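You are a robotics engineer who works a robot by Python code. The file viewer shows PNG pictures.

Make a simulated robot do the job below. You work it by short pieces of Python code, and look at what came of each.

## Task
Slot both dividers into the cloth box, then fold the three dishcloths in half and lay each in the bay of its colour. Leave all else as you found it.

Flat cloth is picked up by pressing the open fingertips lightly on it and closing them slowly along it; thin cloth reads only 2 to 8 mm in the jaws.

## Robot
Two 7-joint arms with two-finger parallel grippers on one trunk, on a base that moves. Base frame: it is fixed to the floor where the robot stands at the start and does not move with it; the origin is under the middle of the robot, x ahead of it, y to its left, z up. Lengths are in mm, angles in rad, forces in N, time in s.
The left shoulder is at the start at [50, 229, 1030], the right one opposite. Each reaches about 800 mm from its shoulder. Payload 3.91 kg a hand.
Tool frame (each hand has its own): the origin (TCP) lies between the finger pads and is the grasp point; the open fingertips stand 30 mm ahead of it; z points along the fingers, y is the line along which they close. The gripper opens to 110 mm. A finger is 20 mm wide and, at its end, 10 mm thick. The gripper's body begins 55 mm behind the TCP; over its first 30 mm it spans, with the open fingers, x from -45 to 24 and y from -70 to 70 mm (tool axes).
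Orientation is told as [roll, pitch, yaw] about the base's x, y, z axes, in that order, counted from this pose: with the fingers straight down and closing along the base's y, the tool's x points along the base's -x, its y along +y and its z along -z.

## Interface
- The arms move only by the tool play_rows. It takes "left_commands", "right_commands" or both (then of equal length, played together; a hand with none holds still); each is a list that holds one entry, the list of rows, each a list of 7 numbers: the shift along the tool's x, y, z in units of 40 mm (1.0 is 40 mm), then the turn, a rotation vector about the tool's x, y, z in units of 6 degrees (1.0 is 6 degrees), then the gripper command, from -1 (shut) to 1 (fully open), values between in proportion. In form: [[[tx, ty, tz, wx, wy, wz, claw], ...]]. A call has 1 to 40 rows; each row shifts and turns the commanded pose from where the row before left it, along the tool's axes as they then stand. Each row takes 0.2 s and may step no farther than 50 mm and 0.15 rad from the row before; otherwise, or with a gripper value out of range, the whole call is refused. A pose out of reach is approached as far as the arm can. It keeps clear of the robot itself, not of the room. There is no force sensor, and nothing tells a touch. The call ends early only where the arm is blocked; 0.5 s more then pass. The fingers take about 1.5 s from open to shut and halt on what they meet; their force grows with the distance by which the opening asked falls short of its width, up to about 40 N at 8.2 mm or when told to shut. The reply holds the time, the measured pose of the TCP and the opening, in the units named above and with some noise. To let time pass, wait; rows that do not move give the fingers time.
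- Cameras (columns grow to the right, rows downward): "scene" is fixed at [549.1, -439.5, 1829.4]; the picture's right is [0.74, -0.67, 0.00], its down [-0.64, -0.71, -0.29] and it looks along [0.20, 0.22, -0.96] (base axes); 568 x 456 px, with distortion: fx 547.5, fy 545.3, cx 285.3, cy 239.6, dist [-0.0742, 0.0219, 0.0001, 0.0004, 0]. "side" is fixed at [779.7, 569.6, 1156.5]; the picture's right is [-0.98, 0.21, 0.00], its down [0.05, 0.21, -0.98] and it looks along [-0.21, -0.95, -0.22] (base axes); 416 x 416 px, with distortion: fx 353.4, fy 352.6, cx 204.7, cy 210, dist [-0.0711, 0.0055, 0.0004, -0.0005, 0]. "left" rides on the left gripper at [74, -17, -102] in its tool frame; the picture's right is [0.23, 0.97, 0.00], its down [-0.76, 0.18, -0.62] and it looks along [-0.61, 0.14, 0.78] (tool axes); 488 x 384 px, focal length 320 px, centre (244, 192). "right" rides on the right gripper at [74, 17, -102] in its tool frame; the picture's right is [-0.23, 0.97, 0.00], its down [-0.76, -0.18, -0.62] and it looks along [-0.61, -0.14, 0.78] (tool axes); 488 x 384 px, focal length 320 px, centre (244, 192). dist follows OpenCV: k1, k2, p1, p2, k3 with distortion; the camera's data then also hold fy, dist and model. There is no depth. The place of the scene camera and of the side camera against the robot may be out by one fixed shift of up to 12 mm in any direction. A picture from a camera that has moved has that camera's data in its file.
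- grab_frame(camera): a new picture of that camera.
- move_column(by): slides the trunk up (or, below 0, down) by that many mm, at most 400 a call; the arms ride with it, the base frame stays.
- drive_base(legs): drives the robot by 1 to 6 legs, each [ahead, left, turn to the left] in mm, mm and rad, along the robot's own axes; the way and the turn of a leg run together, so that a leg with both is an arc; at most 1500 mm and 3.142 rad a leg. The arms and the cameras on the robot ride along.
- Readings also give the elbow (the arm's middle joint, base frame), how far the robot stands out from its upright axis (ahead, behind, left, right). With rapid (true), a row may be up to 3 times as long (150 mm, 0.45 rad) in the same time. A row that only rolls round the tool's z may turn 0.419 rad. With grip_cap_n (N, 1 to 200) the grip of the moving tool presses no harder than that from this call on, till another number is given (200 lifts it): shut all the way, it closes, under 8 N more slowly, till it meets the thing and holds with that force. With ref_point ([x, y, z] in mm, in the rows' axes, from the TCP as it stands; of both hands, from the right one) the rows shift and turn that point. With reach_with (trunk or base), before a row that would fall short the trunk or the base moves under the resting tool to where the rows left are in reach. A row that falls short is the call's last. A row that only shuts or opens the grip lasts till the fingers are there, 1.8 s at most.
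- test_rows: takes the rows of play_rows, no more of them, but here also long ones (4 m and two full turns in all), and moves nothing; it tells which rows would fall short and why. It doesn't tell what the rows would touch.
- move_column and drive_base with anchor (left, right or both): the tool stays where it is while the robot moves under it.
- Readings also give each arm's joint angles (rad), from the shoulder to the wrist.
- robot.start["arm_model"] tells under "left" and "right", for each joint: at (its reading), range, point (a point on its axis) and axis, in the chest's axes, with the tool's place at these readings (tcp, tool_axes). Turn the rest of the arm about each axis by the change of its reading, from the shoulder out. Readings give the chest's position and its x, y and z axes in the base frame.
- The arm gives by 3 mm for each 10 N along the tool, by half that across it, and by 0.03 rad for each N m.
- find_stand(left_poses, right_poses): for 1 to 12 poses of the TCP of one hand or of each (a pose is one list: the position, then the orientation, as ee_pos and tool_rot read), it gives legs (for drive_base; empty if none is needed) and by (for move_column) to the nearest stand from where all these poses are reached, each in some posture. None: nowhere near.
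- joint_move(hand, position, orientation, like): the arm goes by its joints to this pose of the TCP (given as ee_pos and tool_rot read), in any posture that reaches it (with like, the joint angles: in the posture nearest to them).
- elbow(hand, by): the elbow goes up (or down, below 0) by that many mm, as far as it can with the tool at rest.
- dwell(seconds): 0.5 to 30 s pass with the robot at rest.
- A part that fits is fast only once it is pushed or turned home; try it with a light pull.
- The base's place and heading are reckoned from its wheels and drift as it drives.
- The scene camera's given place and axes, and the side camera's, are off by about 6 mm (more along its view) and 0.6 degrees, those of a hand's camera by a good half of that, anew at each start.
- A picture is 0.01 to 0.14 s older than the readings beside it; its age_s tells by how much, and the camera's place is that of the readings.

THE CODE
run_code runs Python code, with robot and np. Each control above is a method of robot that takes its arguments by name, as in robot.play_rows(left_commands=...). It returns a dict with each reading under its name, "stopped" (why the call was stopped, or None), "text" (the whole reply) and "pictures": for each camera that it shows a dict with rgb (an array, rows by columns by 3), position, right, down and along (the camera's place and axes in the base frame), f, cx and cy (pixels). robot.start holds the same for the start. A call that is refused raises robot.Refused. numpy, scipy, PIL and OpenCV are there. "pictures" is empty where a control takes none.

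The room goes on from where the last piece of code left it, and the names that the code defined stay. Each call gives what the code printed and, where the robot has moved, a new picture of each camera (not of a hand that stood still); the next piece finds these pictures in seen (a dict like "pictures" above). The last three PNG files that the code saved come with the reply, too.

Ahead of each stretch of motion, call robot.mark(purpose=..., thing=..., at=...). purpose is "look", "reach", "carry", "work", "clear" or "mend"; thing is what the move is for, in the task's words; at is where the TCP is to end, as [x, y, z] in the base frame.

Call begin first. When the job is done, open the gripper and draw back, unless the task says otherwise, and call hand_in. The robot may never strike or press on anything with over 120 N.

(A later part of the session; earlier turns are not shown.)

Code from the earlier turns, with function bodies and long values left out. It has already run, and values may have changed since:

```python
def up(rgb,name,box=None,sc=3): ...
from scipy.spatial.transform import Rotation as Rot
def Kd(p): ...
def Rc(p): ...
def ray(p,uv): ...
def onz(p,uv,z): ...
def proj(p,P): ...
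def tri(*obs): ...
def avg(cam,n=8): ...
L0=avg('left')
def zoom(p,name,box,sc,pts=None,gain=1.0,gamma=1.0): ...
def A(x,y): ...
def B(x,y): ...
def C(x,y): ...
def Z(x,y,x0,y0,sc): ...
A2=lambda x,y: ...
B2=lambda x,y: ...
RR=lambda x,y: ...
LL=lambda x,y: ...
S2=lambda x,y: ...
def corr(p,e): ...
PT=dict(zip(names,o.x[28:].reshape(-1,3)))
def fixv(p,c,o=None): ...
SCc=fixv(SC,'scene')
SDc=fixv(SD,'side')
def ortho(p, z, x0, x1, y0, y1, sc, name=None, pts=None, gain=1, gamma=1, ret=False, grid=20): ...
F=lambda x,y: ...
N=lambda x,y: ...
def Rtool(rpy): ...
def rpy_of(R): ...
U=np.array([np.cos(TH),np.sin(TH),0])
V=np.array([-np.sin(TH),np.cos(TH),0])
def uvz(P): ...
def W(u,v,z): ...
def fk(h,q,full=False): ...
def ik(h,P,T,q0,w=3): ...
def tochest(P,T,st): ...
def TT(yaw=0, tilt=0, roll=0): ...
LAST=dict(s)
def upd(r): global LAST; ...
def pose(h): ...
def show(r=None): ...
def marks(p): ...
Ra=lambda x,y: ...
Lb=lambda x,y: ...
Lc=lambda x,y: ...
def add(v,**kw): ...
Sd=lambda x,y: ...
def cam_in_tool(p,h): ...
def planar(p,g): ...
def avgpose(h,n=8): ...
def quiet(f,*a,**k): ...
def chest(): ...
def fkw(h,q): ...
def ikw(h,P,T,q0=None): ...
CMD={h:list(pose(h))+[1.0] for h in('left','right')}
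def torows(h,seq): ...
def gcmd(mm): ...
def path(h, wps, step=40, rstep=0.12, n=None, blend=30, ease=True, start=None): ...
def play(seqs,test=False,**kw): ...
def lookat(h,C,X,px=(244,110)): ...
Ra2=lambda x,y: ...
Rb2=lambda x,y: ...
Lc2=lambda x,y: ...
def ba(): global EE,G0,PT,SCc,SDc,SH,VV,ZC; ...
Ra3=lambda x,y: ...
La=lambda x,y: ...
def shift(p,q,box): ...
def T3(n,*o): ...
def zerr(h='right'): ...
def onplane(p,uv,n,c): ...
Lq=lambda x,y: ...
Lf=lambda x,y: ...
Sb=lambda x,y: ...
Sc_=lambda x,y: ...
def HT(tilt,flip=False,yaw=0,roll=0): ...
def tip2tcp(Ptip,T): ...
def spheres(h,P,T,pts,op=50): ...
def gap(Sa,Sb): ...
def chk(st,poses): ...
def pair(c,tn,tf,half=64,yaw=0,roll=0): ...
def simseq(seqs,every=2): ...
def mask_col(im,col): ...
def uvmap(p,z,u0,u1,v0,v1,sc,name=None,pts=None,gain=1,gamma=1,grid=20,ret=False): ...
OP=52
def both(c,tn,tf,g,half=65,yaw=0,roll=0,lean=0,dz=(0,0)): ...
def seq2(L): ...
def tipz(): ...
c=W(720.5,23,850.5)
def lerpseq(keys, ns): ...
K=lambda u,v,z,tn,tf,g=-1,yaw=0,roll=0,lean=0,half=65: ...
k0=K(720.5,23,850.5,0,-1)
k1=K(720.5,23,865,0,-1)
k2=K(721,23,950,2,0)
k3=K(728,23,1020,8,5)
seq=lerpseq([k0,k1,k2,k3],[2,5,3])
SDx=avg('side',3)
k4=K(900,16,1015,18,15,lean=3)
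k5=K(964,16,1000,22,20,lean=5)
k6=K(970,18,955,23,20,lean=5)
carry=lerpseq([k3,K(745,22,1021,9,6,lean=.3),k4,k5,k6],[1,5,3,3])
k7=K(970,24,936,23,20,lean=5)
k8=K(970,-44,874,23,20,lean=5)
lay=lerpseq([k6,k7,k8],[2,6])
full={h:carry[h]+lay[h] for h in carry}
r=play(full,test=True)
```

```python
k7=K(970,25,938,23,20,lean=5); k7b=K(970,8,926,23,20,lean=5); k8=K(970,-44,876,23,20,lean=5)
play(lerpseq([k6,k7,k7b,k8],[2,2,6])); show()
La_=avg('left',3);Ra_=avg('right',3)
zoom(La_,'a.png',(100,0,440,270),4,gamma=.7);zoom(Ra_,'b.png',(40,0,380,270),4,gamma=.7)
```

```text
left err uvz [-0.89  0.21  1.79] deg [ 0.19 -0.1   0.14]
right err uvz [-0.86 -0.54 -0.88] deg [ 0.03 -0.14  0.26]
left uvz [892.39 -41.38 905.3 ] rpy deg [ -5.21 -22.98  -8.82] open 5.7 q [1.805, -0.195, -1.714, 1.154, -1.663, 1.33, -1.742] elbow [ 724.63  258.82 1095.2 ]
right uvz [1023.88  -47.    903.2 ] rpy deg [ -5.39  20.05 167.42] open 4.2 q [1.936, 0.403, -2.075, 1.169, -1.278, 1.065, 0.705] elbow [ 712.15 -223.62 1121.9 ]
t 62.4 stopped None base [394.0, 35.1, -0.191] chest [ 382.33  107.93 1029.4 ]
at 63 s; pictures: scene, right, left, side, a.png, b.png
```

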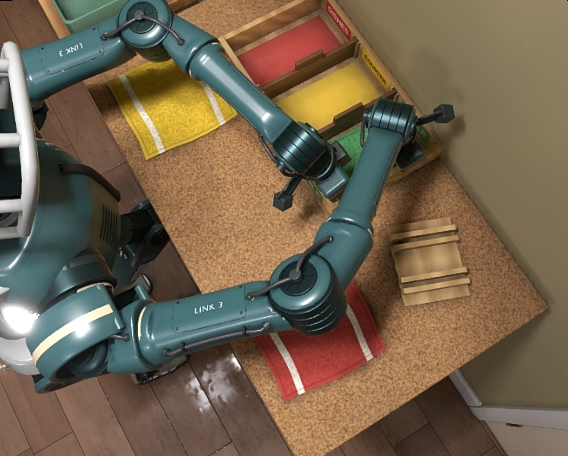

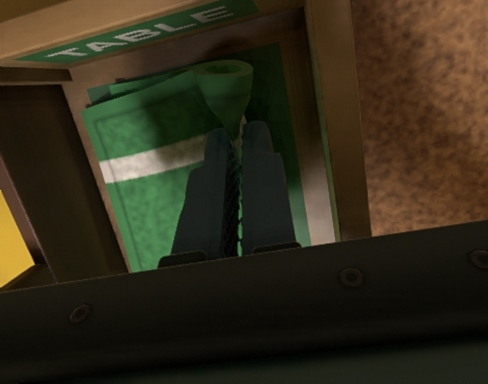

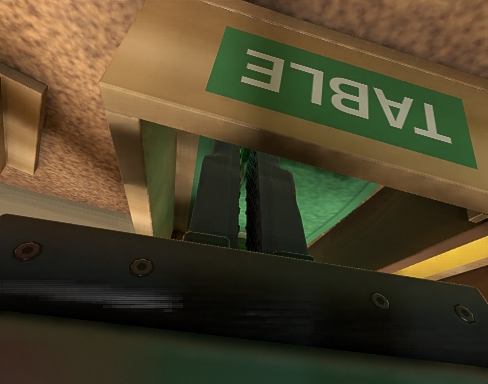

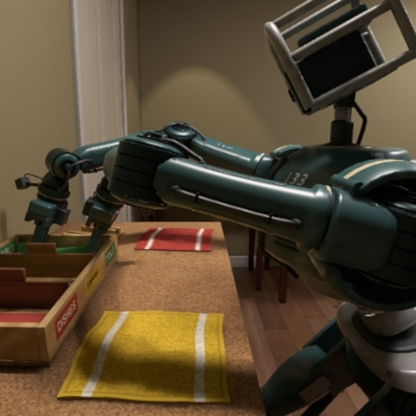

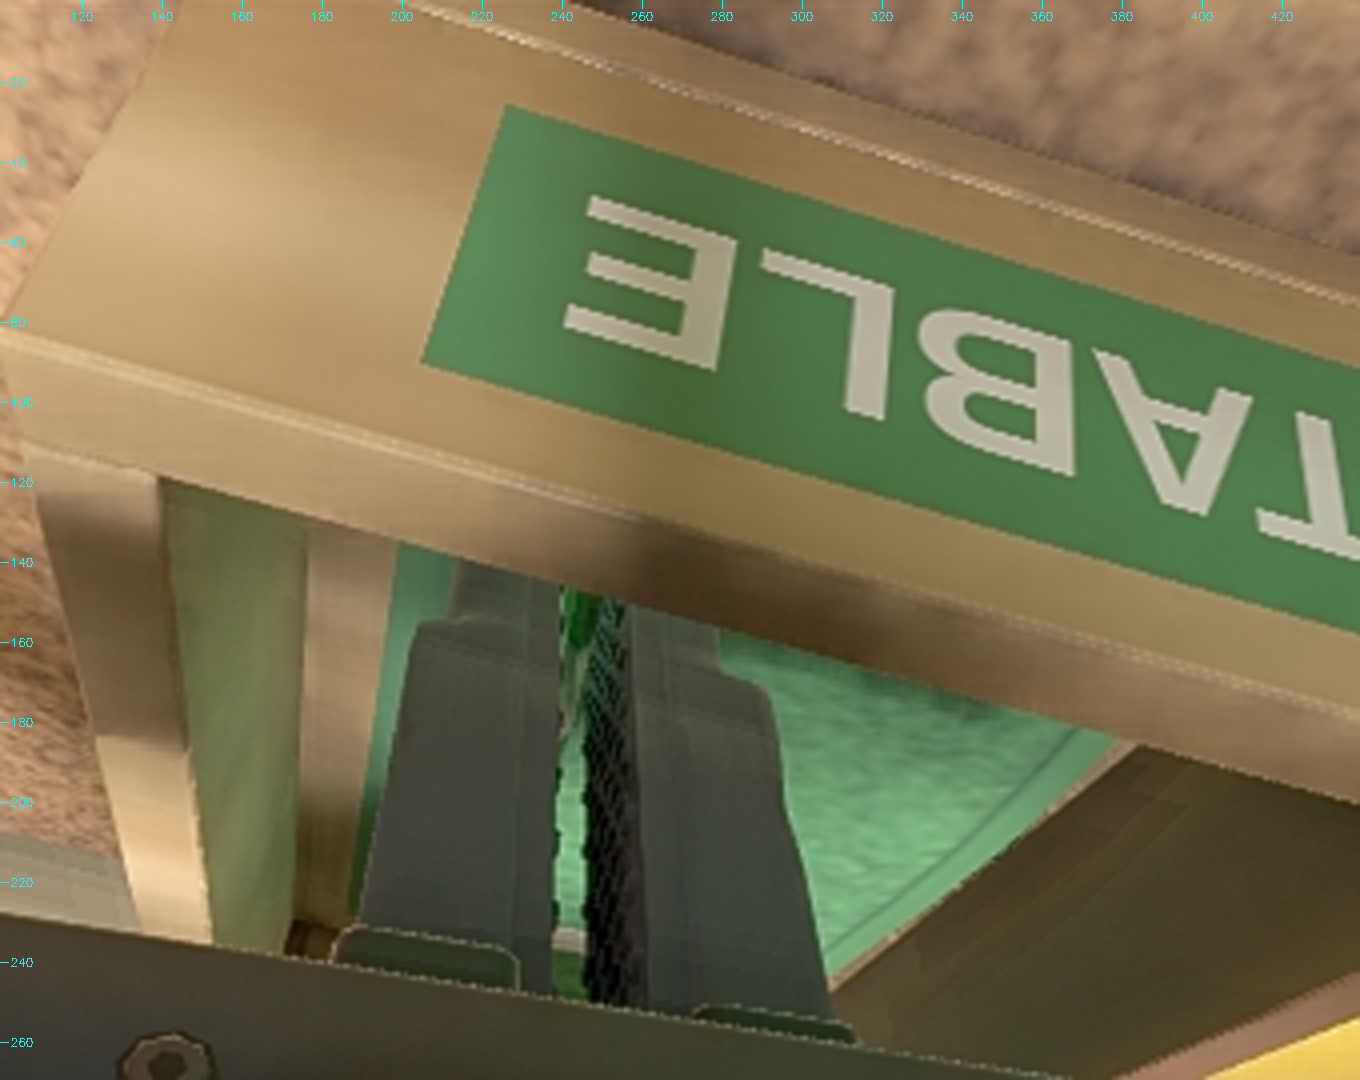

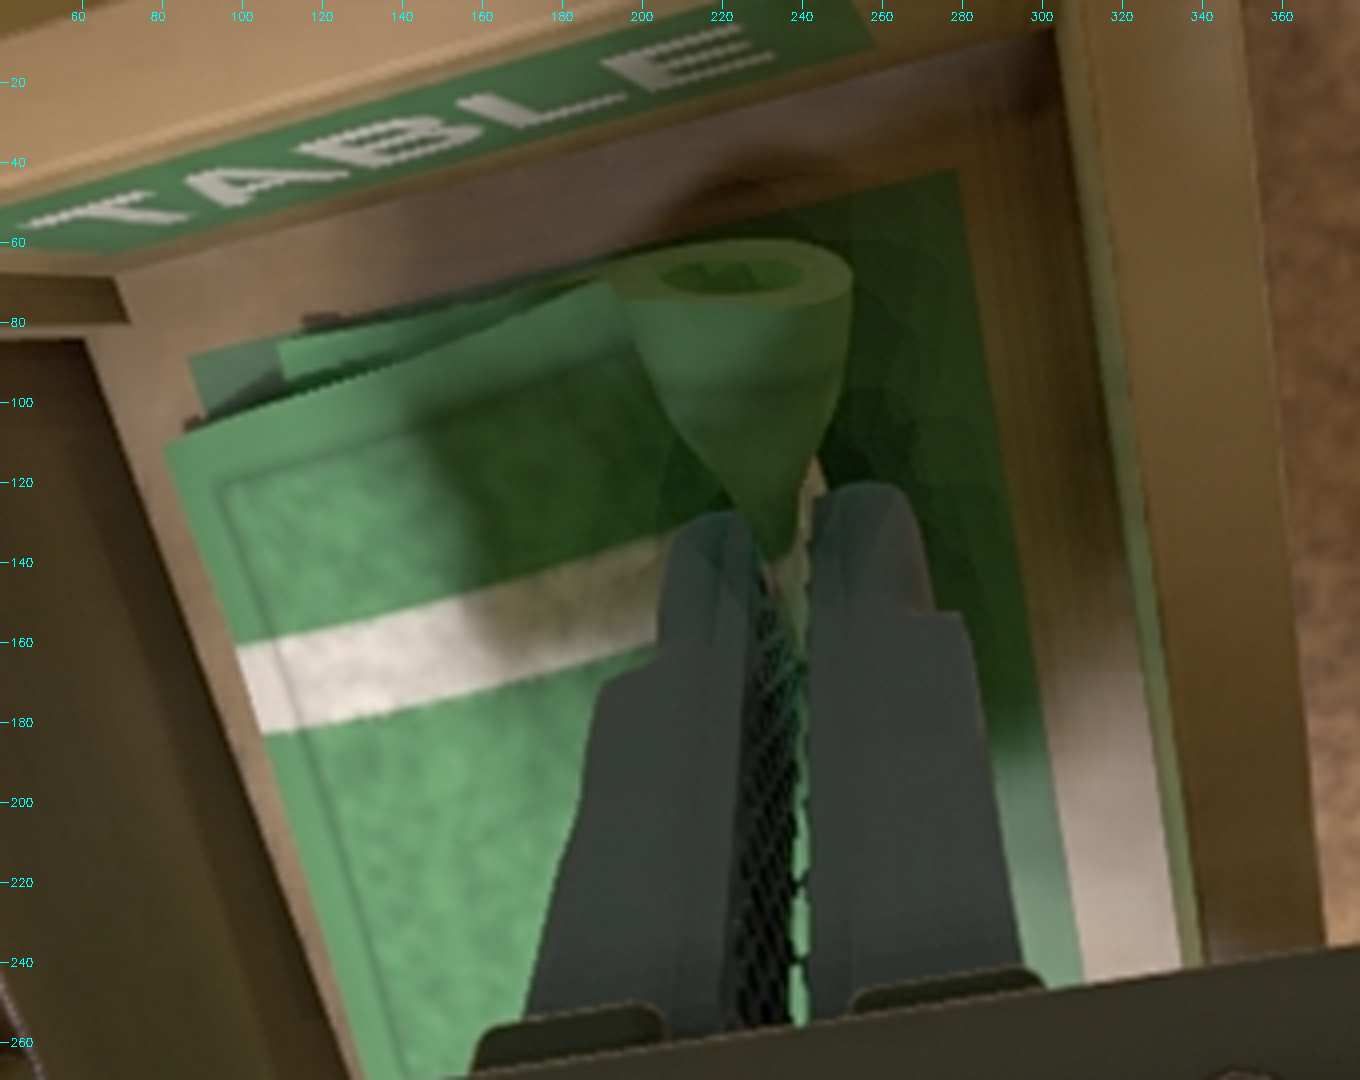

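```python
robot.mark(purpose='clear',thing='green dishcloth',at=W(1000,-46,995).tolist())
g18=gcmd(19)
ka=K(970,-45,875,23,20,g18,lean=5); kb=K(970,-45.5,876,23,20,g18,lean=5); kc=K(969,-49,896,23,20,g18,lean=5); kd=K(950,-48,965,21,18,gcmd(30),lean=5)
play(lerpseq([k8,ka,kb,kc,kd],[2,2,3,3])); show()
Ra_=avg('right',3);La_=avg('left',3)
zoom(La_,'a.png',(100,0,440,270),3.5,gamma=.7);zoom(Ra_,'b.png',(60,0,400,270),3.5,gamma=.7)
```

```text
left err uvz [-2.29 -1.83 -0.1 ] deg [-0.09 -0.39  0.19]
right err uvz [-0.02  1.08  0.68] deg [ 0.21 -0.11  0.12]
left uvz [871.96 -47.39 992.8 ] rpy deg [ -5.39 -21.31  -8.88] open 30.4 q [1.944, -0.213, -1.587, 1.098, -1.545, 1.478, -1.799] elbow [ 711.82  255.52 1137.5 ]
right uvz [1005.71  -49.41  994.1 ] rpy deg [ -5.5   17.99 167.42] open 30.4 q [2.066, 0.41, -1.997, 1.127, -1.19, 1.279, 0.653] elbow [ 695.04 -228.88 1159.9 ]
t 66.0 stopped None base [394.0, 35.1, -0.191] chest [ 382.41  108.05 1029.4 ]
at 66 s; pictures: scene, right, left, side, a.png, b.png
```

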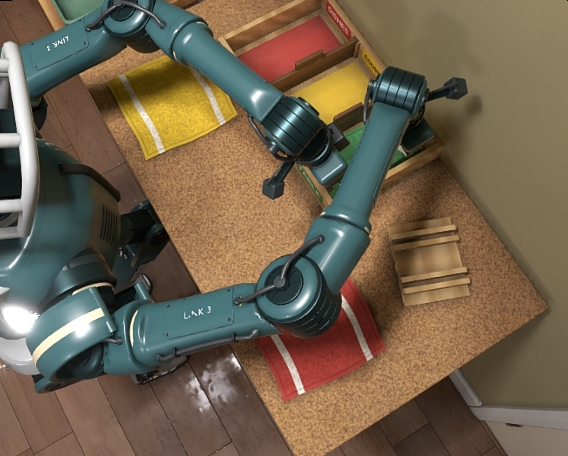

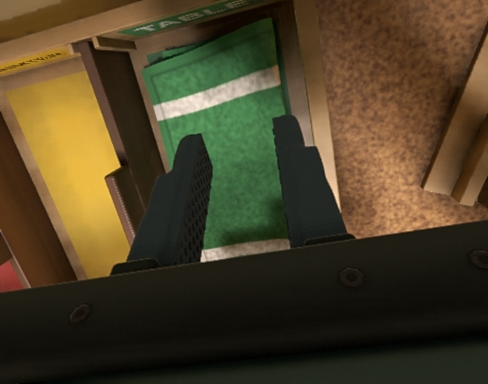

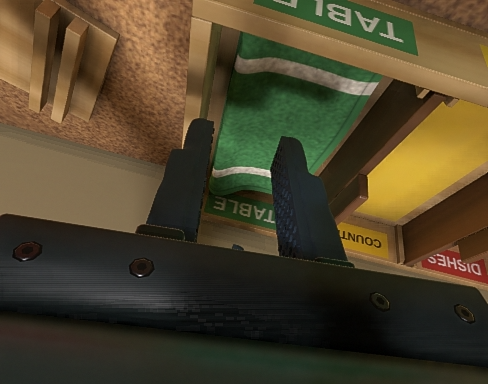

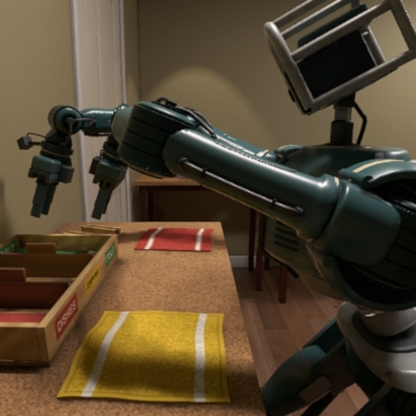

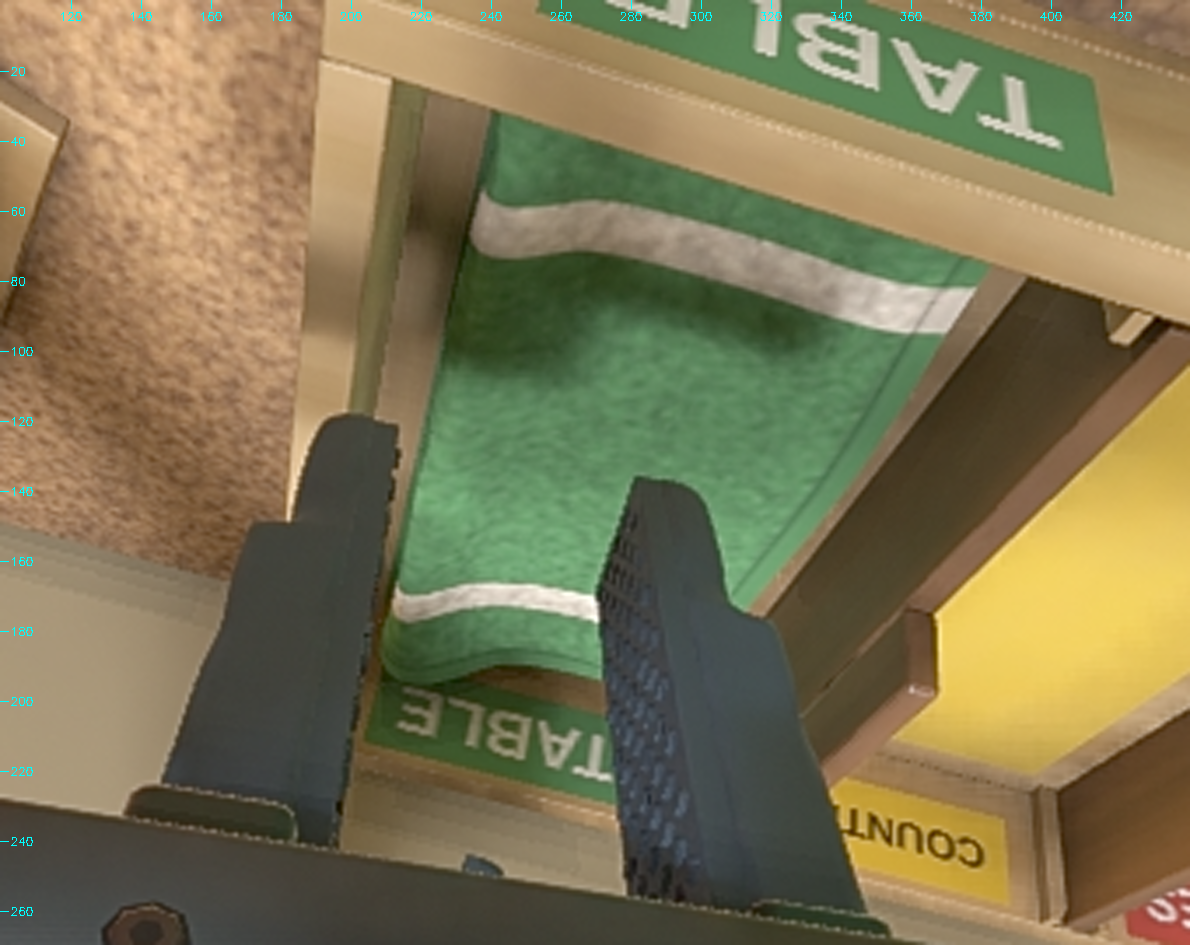

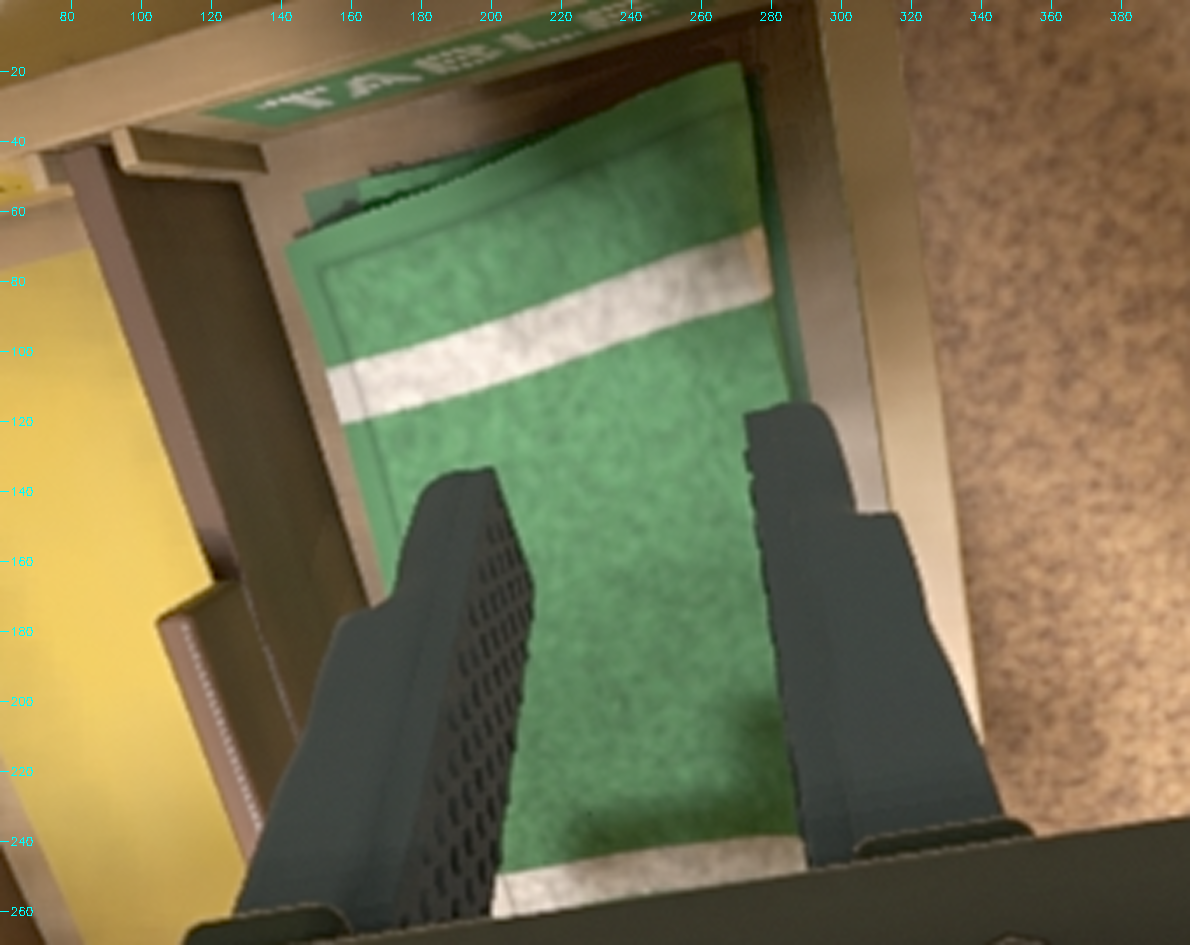

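```python
def drive(legs):
    b0=np.array(LAST['robot x, y, heading'],float)
    r=upd(robot.drive_base(legs=legs)); b1=np.array(LAST['robot x, y, heading'],float)
    R=Rot.from_euler('z',b1[2]-b0[2]).as_matrix()
    for h in CMD:
        CMD[h][0]=R@(CMD[h][0]-[b0[0],b0[1],0])+[b1[0],b1[1],0]; CMD[h][1]=R@CMD[h][1]
        print(h,'after drive err',uvz(pose(h)[0]-CMD[h][0]))
    if r['stopped']: print('STOPPED',r['stopped'])
    return r
robot.mark(purpose='reach',thing='red dishcloth',at=W(785,-241,882).tolist())
ke=K(925,-44,970,19,16,gcmd(36),-.4,0,4.5); kf=K(745,-4,962,2,1,gcmd(OP),-3.5,0,.5); kg=K(721,1,945,0,-1,gcmd(OP),-3.8)
seq=lerpseq([kd,ke,kf,kg],[1,5,2]); r=play(seq,test=True)
play(seq)
drive([[0,-238,0]]); show()
La_=avg('left',3);Ra_=avg('right',3);SC2=avg('scene',4)
rp=[uvz(PT[k]) for k in('rNL','rFL','rFR','rNR')]
uvmap(fixv(La_,'left'),854,580,860,-375,-95,3,'a.png',pts=rp); uvmap(fixv(Ra_,'right'),854,580,860,-375,-95,3,'b.png',pts=rp)
```

```text
every row is in reach
left err uvz [-1.68  0.27  0.8 ] deg [ 0.01  0.06 -0.04]
right err uvz [ 0.7  -0.44  0.5 ] deg [-0.22 -0.15  0.1 ]
left after drive err [-3.08 -1.79  0.3 ]
right after drive err [-1.32 -2.4   1.1 ]
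left uvz [ 653.46 -233.5   975.3 ] rpy deg [  0.     0.06 -14.95] open 52.3 q [1.948, -0.063, -1.428, 1.751, -1.18, 1.613, -1.361] elbow [ 717.89   60.29 1146.7 ]
right uvz [ 785.48 -242.38  976.1 ] rpy deg [  0.17  -0.92 165.13] open 52.5 q [2.29, 0.539, -2.005, 1.848, -0.977, 1.415, 1.187] elbow [ 645.31 -503.42 1203.9 ]
t 70.8 stopped None base [348.7, -198.4, -0.188] chest [ 381.55 -129.68 1029.3 ]
at 71 s; pictures: scene, right, left, side, a.png, b.png
```

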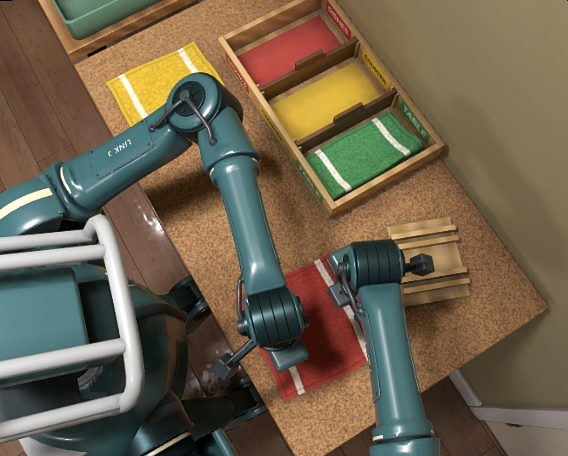

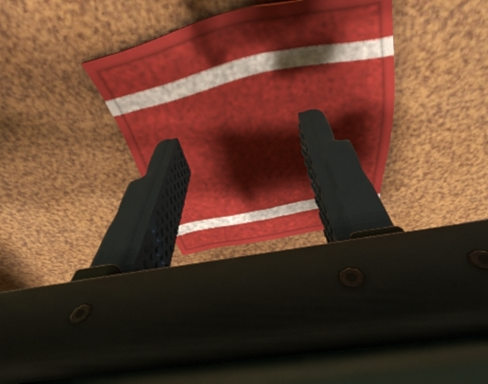

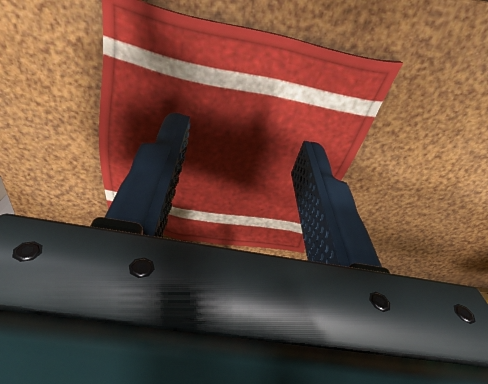

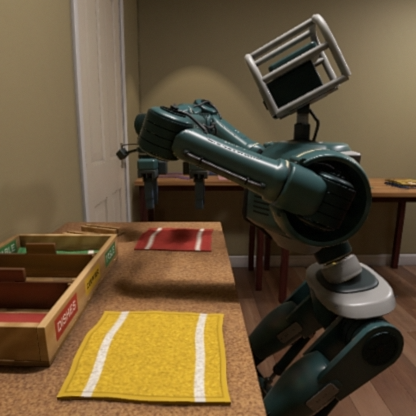

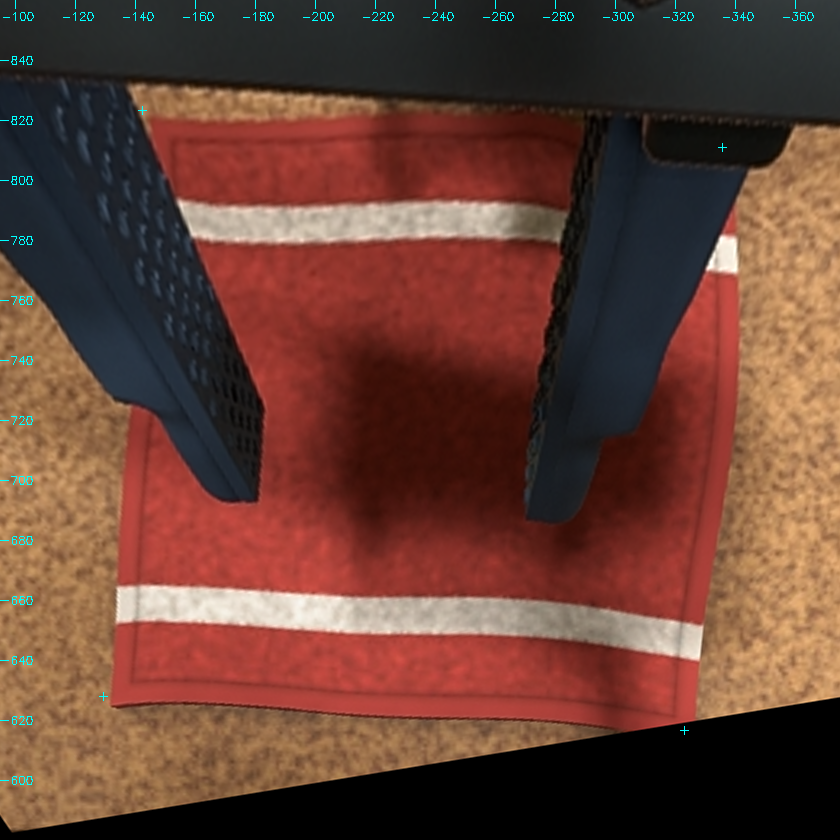

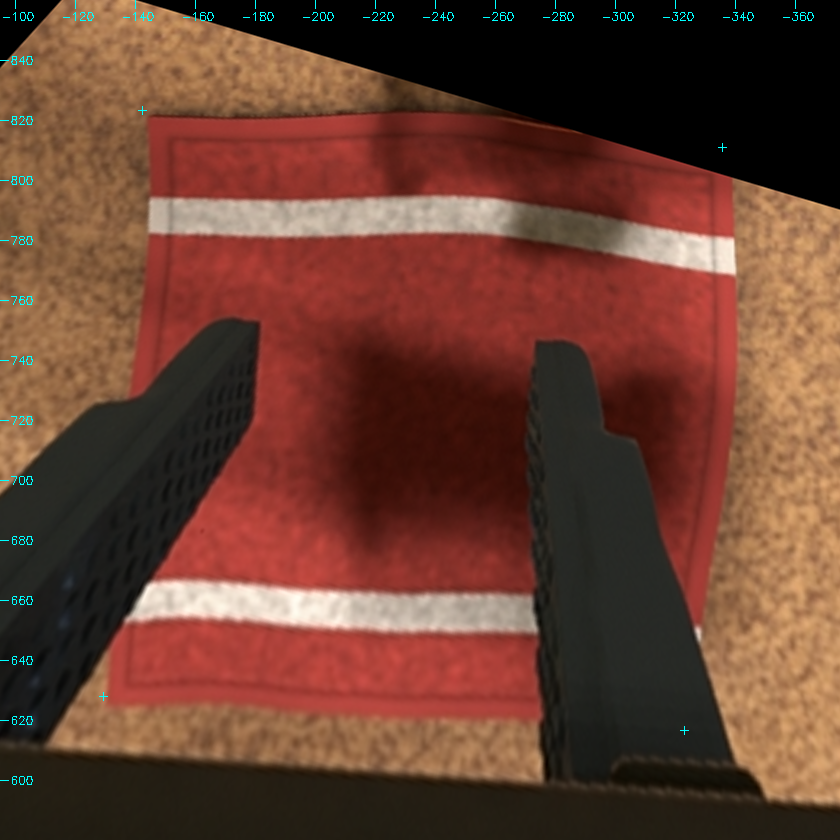

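```python
SD2=avg('side',4)
zoom(SC2,'a.png',(140,250,300,456),6,gamma=.55); zoom(SD2,'b.png',(220,240,416,416),6,gamma=.6)
uvmap(SCc|{'rgb':SC2['rgb']},866,840,1110,-110,70,5,'c.png',gamma=.8)
S0=lambda x,y:Z(x,y,0,290,7); D0=lambda x,y:Z(x,y,216,150,4)
for z in(600,650,700): print(z,[onz(SCc,S0(*p),z) for p in[(375,245),(215,65),(255,335)]])
for y in(80,130,180): print(y,[onplane(SDc,D0(*p),np.array([0,1.,0]),y) for p in[(492,965),(625,1035),(550,1010)]])
```

```text
600 [array([268.19,  26.24, 600.  ]), array([262.48, 108.59, 600.  ]), array([222.42,  28.64, 600.  ])]
650 [array([280.01,   7.16, 650.  ]), array([274.54,  86.07, 650.  ]), array([236.14,   9.46, 650.  ])]
700 [array([291.82, -11.92, 700.  ]), array([286.6 ,  63.55, 700.  ]), array([249.87,  -9.72, 700.  ])]
80 [array([418.26,  80.  , 674.79]), array([335.52,  80.  , 615.57]), array([382.12,  80.  , 641.08])]
130 [array([455.4 , 130.  , 723.16]), array([381.11, 130.  , 670.  ]), array([422.95, 130.  , 692.9 ])]
180 [array([492.54, 180.  , 771.54]), array([426.71, 180.  , 724.42]), array([463.78, 180.  , 744.71])]
at 71 s; pictures: a.png, b.png, c.png
```

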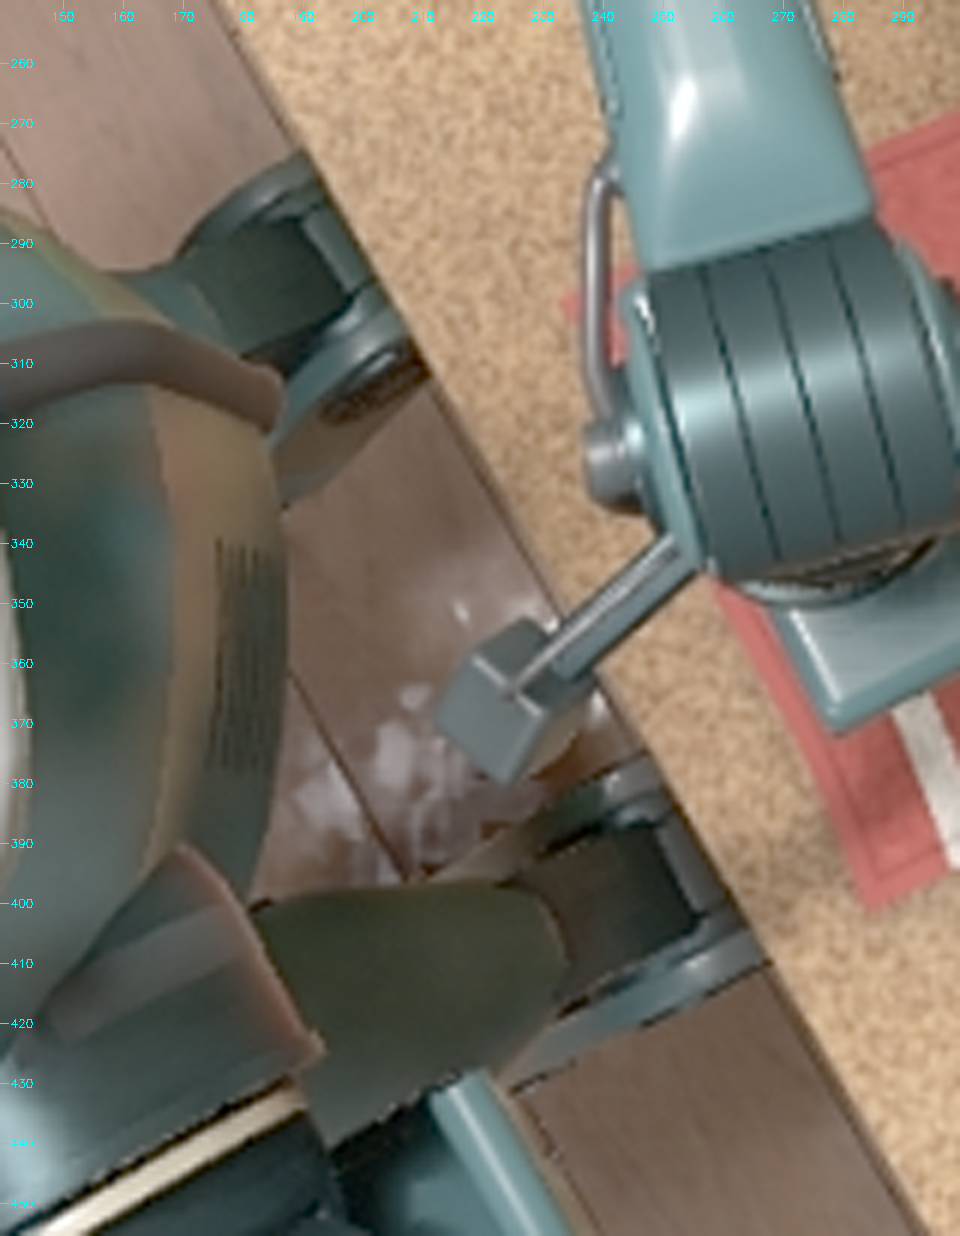

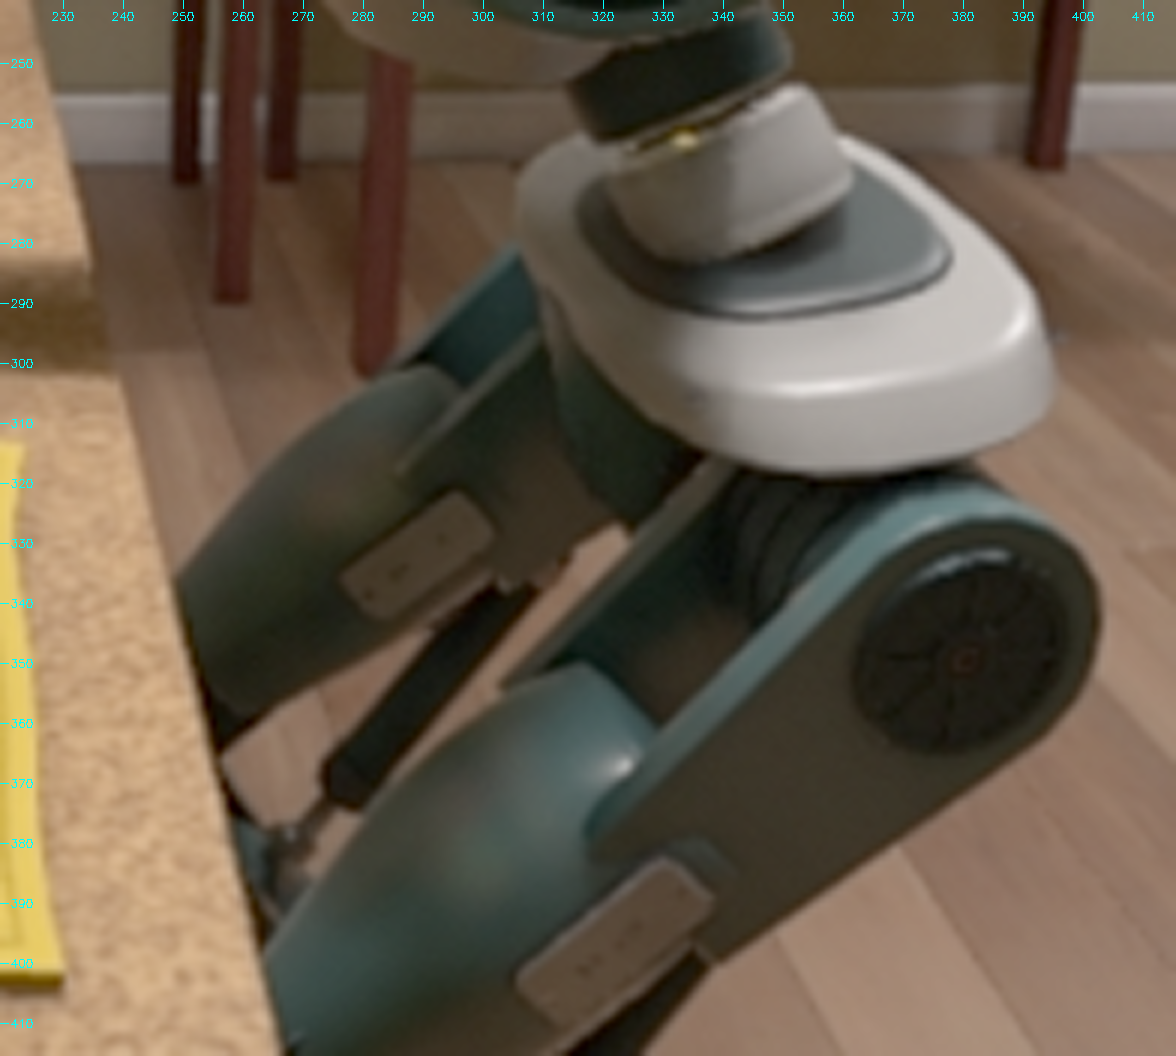

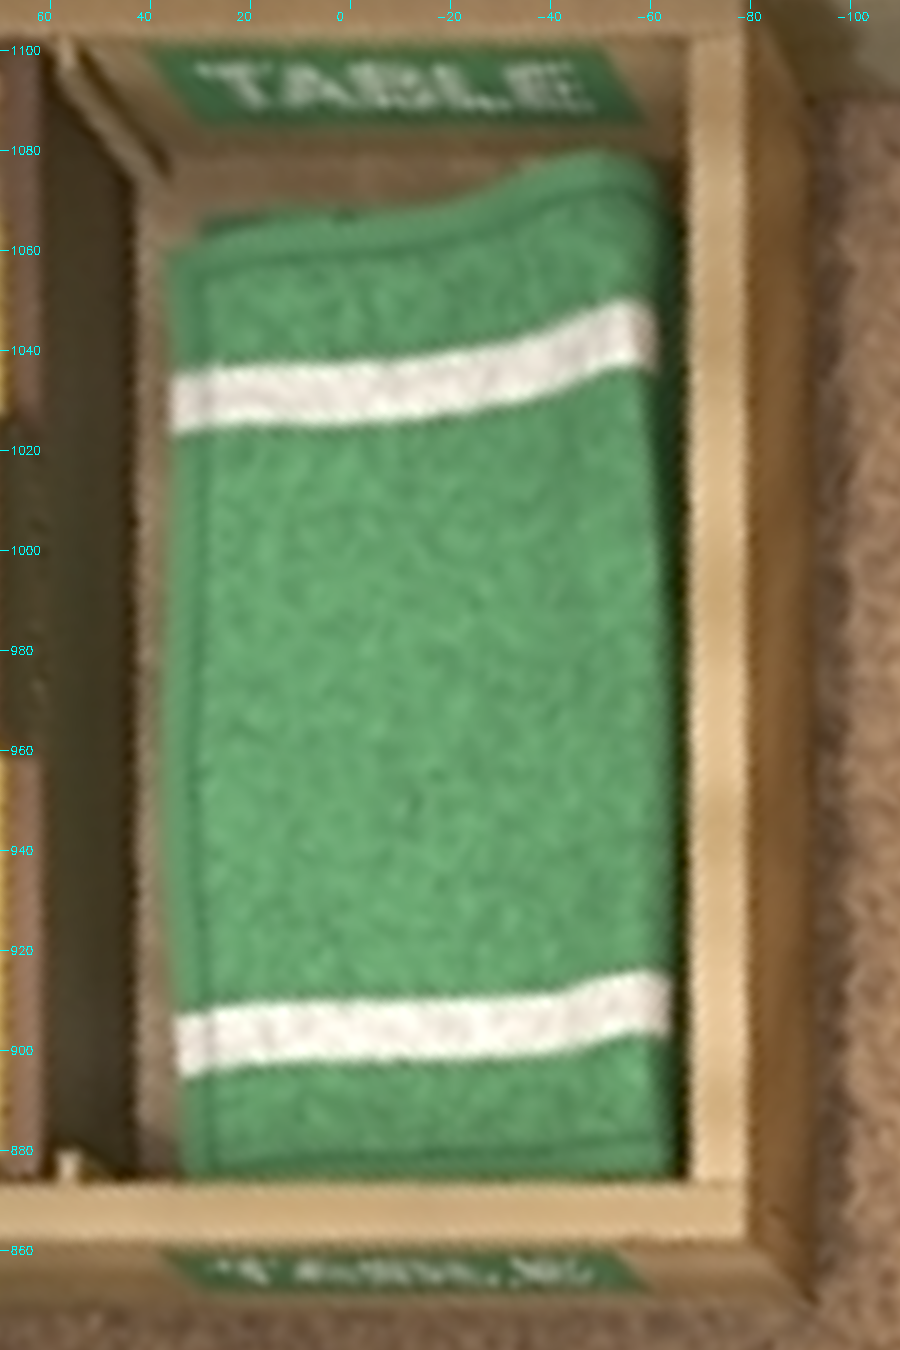

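```python
Sk=lambda x,y:Z(x,y,140,250,6)
for z in(400,450,500): print(z,[uvz(onz(SCc,Sk(*p),z)).round() for p in[(290,157),(375,385),(640,758),(765,965)]], [onz(SCc,S0(*p),z).round() for p in[(375,245),(215,65),(255,335)]])
for y in(-60,-90,-180): print(y,[onplane(SDc,D0(*p),np.array([0,1.,0]),y).round() for p in[(492,965),(625,1035)]])
# table's left leg, from the pictures that show it
for p,uv in[(VV['l0'],(292,95)),(VV['l0'],(297,92)),(VV['l0'],(305,94)),(VV['r0'],(430,44)),(VV['r0'],(433,35)),(VV['r0'],(445,35))]: print(uvz(onz(p,uv,0)))
zoom(L0,'a.png',(270,70,390,270),5,gamma=.6)
for vb in(185,200,240):
  for nm,c,tn,tf in[('red high',W(964,212,1005),24,22),('red touch',W(970,204,938),25,23),('red end',W(970,272,876),25,23),('yel pick',W(719,281,855),0,-1)]:
    print(vb,nm); b=both(c,tn,tf,-1,lean=5 if tn else 0); chk((383,vb,0,1030),{h:b[h][:2] for h in b})
```

```text
400 [array([560.,  77., 400.]), array([544., -30., 400.]), array([ 564., -223.,  400.]), array([ 566., -322.,  400.])] [array([221., 103., 400.]), array([214., 199., 400.]), array([168., 105., 400.])]
450 [array([563.,  63., 450.]), array([547., -40., 450.]), array([ 566., -227.,  450.]), array([ 568., -322.,  450.])] [array([233.,  83., 450.]), array([226., 176., 450.]), array([181.,  86., 450.])]
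500 [array([565.,  49., 500.]), array([550., -50., 500.]), array([ 568., -230.,  500.]), array([ 570., -322.,  500.])] [array([245.,  64., 500.]), array([238., 154., 500.]), array([195.,  67., 500.])]
-60 [array([314., -60., 539.]), array([208., -60., 463.])]
-90 [array([292., -90., 510.]), array([181., -90., 431.])]
-180 [array([ 225., -180.,  423.]), array([  98., -180.,  333.])]
[646.59 388.88   0.  ]
[628.33 400.47   0.  ]
[622.52 432.48   0.  ]
[656.26 409.64   0.  ]
[628.29 410.34   0.  ]
[629.5  450.38   0.  ]
185 red high
    left [ 2.05  0.36 -1.63  1.6  -1.49  1.46 -1.88] 0.0 elbow [ 697.  505. 1166.]
    right [ 1.94 -0.11 -1.68  0.62 -1.43  1.44  0.75] 0.2 elbow [ 719.   10. 1138.]
    gap (np.float64(24.8), (23, 13))
185 red touch
    left [ 1.95  0.36 -1.7   1.67 -1.62  1.35 -1.78] 0.0 elbow [ 710.  504. 1137.]
    right [ 1.85 -0.01 -1.72  0.82 -1.51  1.31  0.86] 0.1 elbow [ 732.  -20. 1111.]
    gap (np.float64(32.8), (23, 13))
185 red end
    left [ 1.85  0.57 -1.76  1.84 -1.76  1.27 -1.8 ] 0.1 elbow [ 695.  565. 1100.]
    right [ 1.73 -0.26 -1.77  0.55 -1.53  1.24  0.85] 0.2 elbow [ 725.   53. 1071.]
    gap (np.float64(32.9), (23, 13))
185 yel pick
    left [ 1.93  0.62 -1.72  2.39 -1.32  1.4  -1.41] 0.1 elbow [ 681.  577. 1121.]
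    right [ 1.82 -0.03 -1.71  1.45 -1.29  1.46  1.45] 0.0 elbow [ 734.  -14. 1102.]
    gap (np.float64(35.8), (21, 21))
200 red high
    left [ 2.05  0.32 -1.63  1.57 -1.49  1.46 -1.86] 0.0 elbow [ 700.  507. 1168.]
    right [ 1.94 -0.05 -1.68  0.69 -1.44  1.44  0.77] 0.2 elbow [ 721.    7. 1140.]
    gap (np.float64(25.9), (23, 13))
200 red touch
    left [ 1.95  0.31 -1.7   1.64 -1.62  1.35 -1.77] 0.0 elbow [ 714.  506. 1138.]
    right [ 1.85  0.04 -1.72  0.87 -1.51  1.31  0.87] 0.1 elbow [ 732.  -21. 1112.]
    gap (np.float64(33.2), (23, 13))
200 red end
    left [ 1.84  0.53 -1.76  1.82 -1.76  1.27 -1.78] 0.1 elbow [ 702.  568. 1101.]
    right [ 1.74 -0.19 -1.77  0.66 -1.54  1.23  0.89] 0.2 elbow [ 731.   47. 1075.]
    gap (np.float64(35.2), (23, 13))
200 yel pick
    left [ 1.93  0.55 -1.72  2.36 -1.32  1.39 -1.38] 0.1 elbow [ 690.  575. 1124.]
    right [ 1.82  0.01 -1.71  1.5  -1.29  1.46  1.45] 0.0 elbow [ 734.  -14. 1104.]
    gap (np.float64(35.8), (21, 21))
240 red high
    left [ 2.05  0.2  -1.63  1.47 -1.48  1.45 -1.84] 0.0 elbow [ 707.  510. 1171.]
    right [ 1.95  0.08 -1.67  0.84 -1.45  1.43  0.78] 0.1 elbow [ 722.    5. 1143.]
    gap (np.float64(26.6), (23, 13))
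240 red touch
    left [ 1.95  0.19 -1.7   1.54 -1.61  1.36 -1.75] 0.0 elbow [ 721.  508. 1141.]
    right [ 1.85  0.16 -1.72  0.99 -1.52  1.3   0.86] 0.1 elbow [ 731.  -19. 1114.]
    gap (np.float64(32.7), (23, 13))
240 red end
    left [ 1.84  0.4  -1.76  1.75 -1.75  1.28 -1.73] 0.1 elbow [ 716.  573. 1105.]
    right [ 1.75 -0.03 -1.77  0.85 -1.56  1.22  0.93] 0.1 elbow [ 738.   40. 1082.]
    gap (np.float64(36.2), (21, 22))
240 yel pick
    left [ 1.92  0.4  -1.7   2.27 -1.31  1.37 -1.32] 0.1 elbow [ 709.  572. 1129.]
    right [ 1.83  0.14 -1.72  1.63 -1.3   1.45  1.45] 0.0 elbow [ 733.  -13. 1107.]
    gap (np.float64(35.8), (21, 21))
at 71 s; pictures: a.png
```

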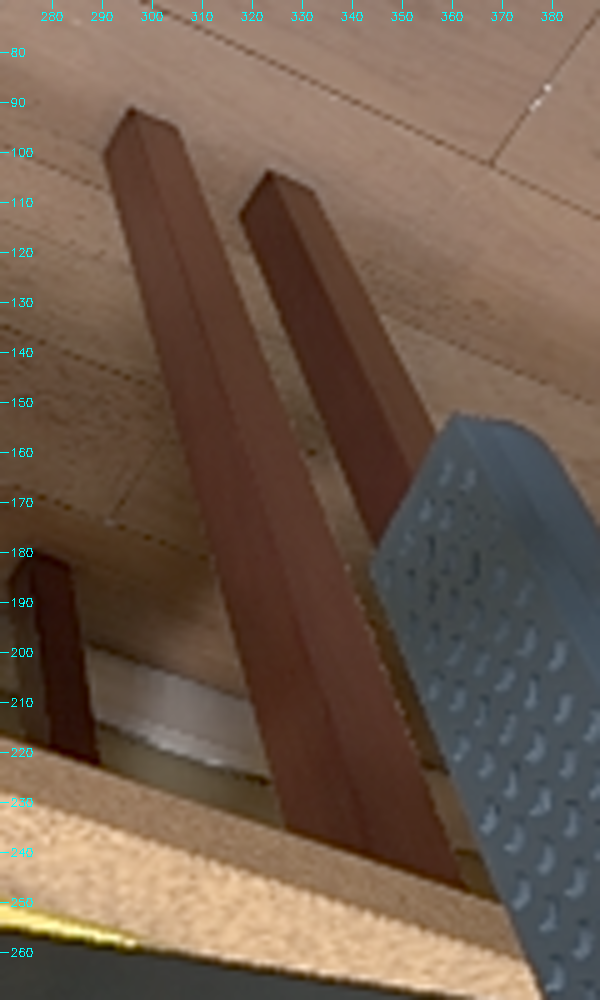

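```python
def cur_key_ok(k):
    b=both(W(*k[:3]),k[3],k[4],k[5],k[9],k[6],k[7],k[8]); return {h:uvz(b[h][0]-CMD[h][0]) for h in b}
kr=K(720,-238,945,0,-1,gcmd(OP),-3.8); print(cur_key_ok(kr))
cr=(719.2,-240)
go=gcmd(OP)
ks=[kr,K(*cr,880,0,-1,go,-3.8),K(*cr,860,0,-1,go,-3.8),K(*cr,854,0,-1,go,-3.8),K(*cr,851,0,-1,go,-3.8)]
play(lerpseq(ks,[3,1,1,2])); tz=tipz(); print(tz)
def pinch(c,yaw,z=850.6):
    L=[]
    ops=[48,44,40,36,32,28,24,20,16,12,8,4,0]
    for i,o in enumerate(ops): L.append(both(W(c[0],c[1],z+.3-.05*i),0,-1,gcmd(o),65,yaw))
    L.append(L[-1]); return seq2(L)
if (tz[:,:2].mean(1)-tz[:,2]).min()>1.2:
    robot.mark(purpose='work',thing='red dishcloth',at=W(784,-244,881).tolist())
    play(pinch(cr,-3.8)); print(tipz())
show()
```

```text
{'left': array([-1.4 , -1.98,  0.  ]), 'right': array([-1.42, -2.37,  0.  ])}
left err uvz [-3.41 -4.21  2.  ] deg [-0.19  0.17 -0.1 ]
right err uvz [ 0.03 -2.99  3.3 ] deg [-0.34 -0.17  0.05]
[[853.  853.6 851. ]
 [854.3 853.9 851. ]]
left err uvz [-2.36 -1.77  1.9 ] deg [-0.58  0.04 -0.1 ]
right err uvz [-0.61 -2.3   4.3 ] deg [-0.1  -0.36 -0.36]
[[852.2 854.  850.3]
 [854.6 854.7 850.3]]
left uvz [ 651.99 -237.46  882.2 ] rpy deg [ -0.57  -0.11 -14.9 ] open 4.6 q [1.805, -0.086, -1.6, 1.836, -1.361, 1.454, -1.302] elbow [ 730.23   50.77 1099.6 ]
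right uvz [ 783.97 -246.64  884.6 ] rpy deg [  0.    -0.63 164.84] open 7.1 q [2.152, 0.543, -2.115, 1.955, -1.159, 1.213, 1.269] elbow [ 668.66 -505.09 1173.6 ]
t 82.6 stopped None base [348.7, -198.7, -0.188] chest [ 381.3  -129.42 1031.  ]
at 83 s; pictures: scene, right, left, side
```

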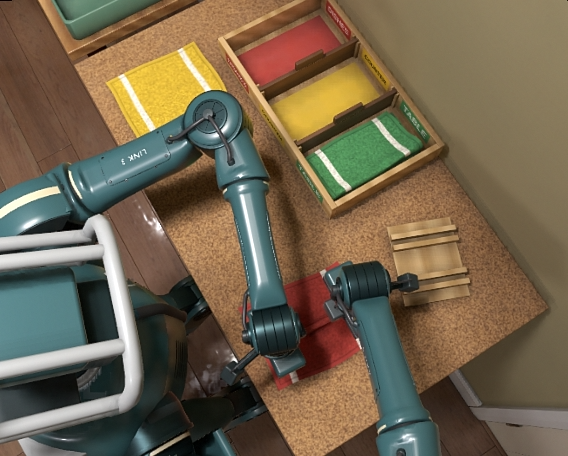

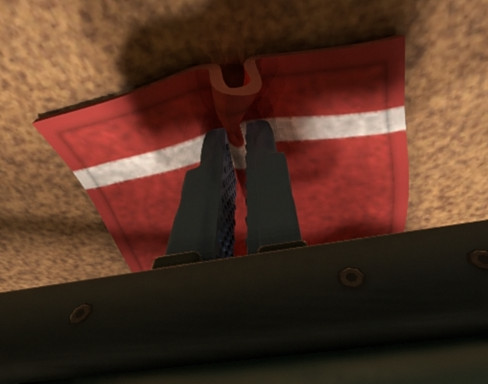

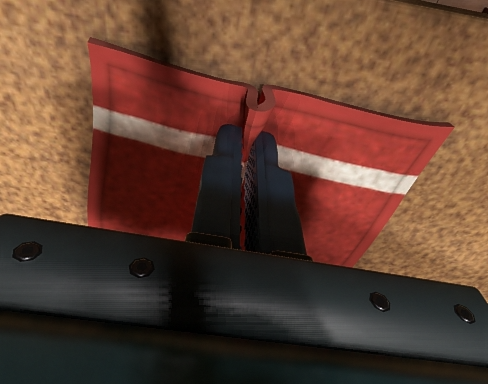

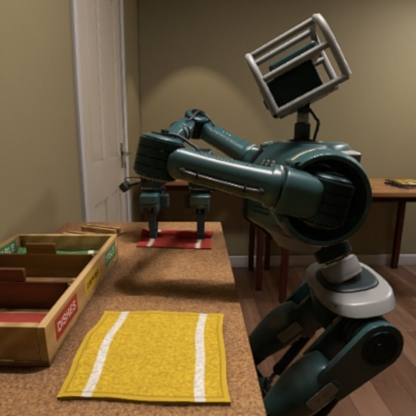

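```python
for h in CMD: CMD[h][0]=CMD[h][0]-1.5*U-2.3*V
c0=(cr[0]-1.5,cr[1]-2.3)
k0=K(*c0,850.3,0,-1,-1,-3.8); k1=K(*c0,865,0,-1,-1,-3.8); k2=K(c0[0]+1,c0[1],945,2,0,-1,-3); k3=K(728,-205,1015,8,5)
robot.mark(purpose='work',thing='red dishcloth',at=W(790,-205,1045).tolist())
play(lerpseq([k0,k1,k2,k3],[2,5,3]))
robot.mark(purpose='carry',thing='red dishcloth',at=W(1025,270,902).tolist())
drive([[0,312,0]]); show()
La_=avg('left',3);Ra_=avg('right',3)
zoom(La_,'a.png',(120,0,488,270),4,pts=marks(fixv(La_,'left')),gamma=.8); zoom(avg('side',3),'b.png',(60,130,260,330),5,gamma=.7)
```

```text
left err uvz [-1.9   2.42  1.79] deg [ 0.06  0.02 -0.51]
right err uvz [ 1.32  0.3  -1.39] deg [-0.39 -0.2  -0.47]
left after drive err [-2.89  4.22  0.19]
right after drive err [ 0.69  3.16 -0.39]
left uvz [ 656.35  105.37 1044.9 ] rpy deg [  0.06  -7.85 -11.4 ] open 4.3 q [2.094, 0.023, -1.325, 1.784, -1.138, 1.723, -1.309] elbow [ 698.76  396.62 1190.6 ]
right uvz [ 791.49  103.53 1044.5 ] rpy deg [  0.11   5.1  169.08] open 6.5 q [2.372, 0.433, -1.902, 1.723, -0.941, 1.494, 1.155] elbow [ 638.31 -162.9  1234.7 ]
t 89.0 stopped None base [408.3, 103.3, -0.194] chest [ 382.47  177.95 1029.5 ]
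at 90 s; pictures: scene, right, left, side, a.png, b.png
```

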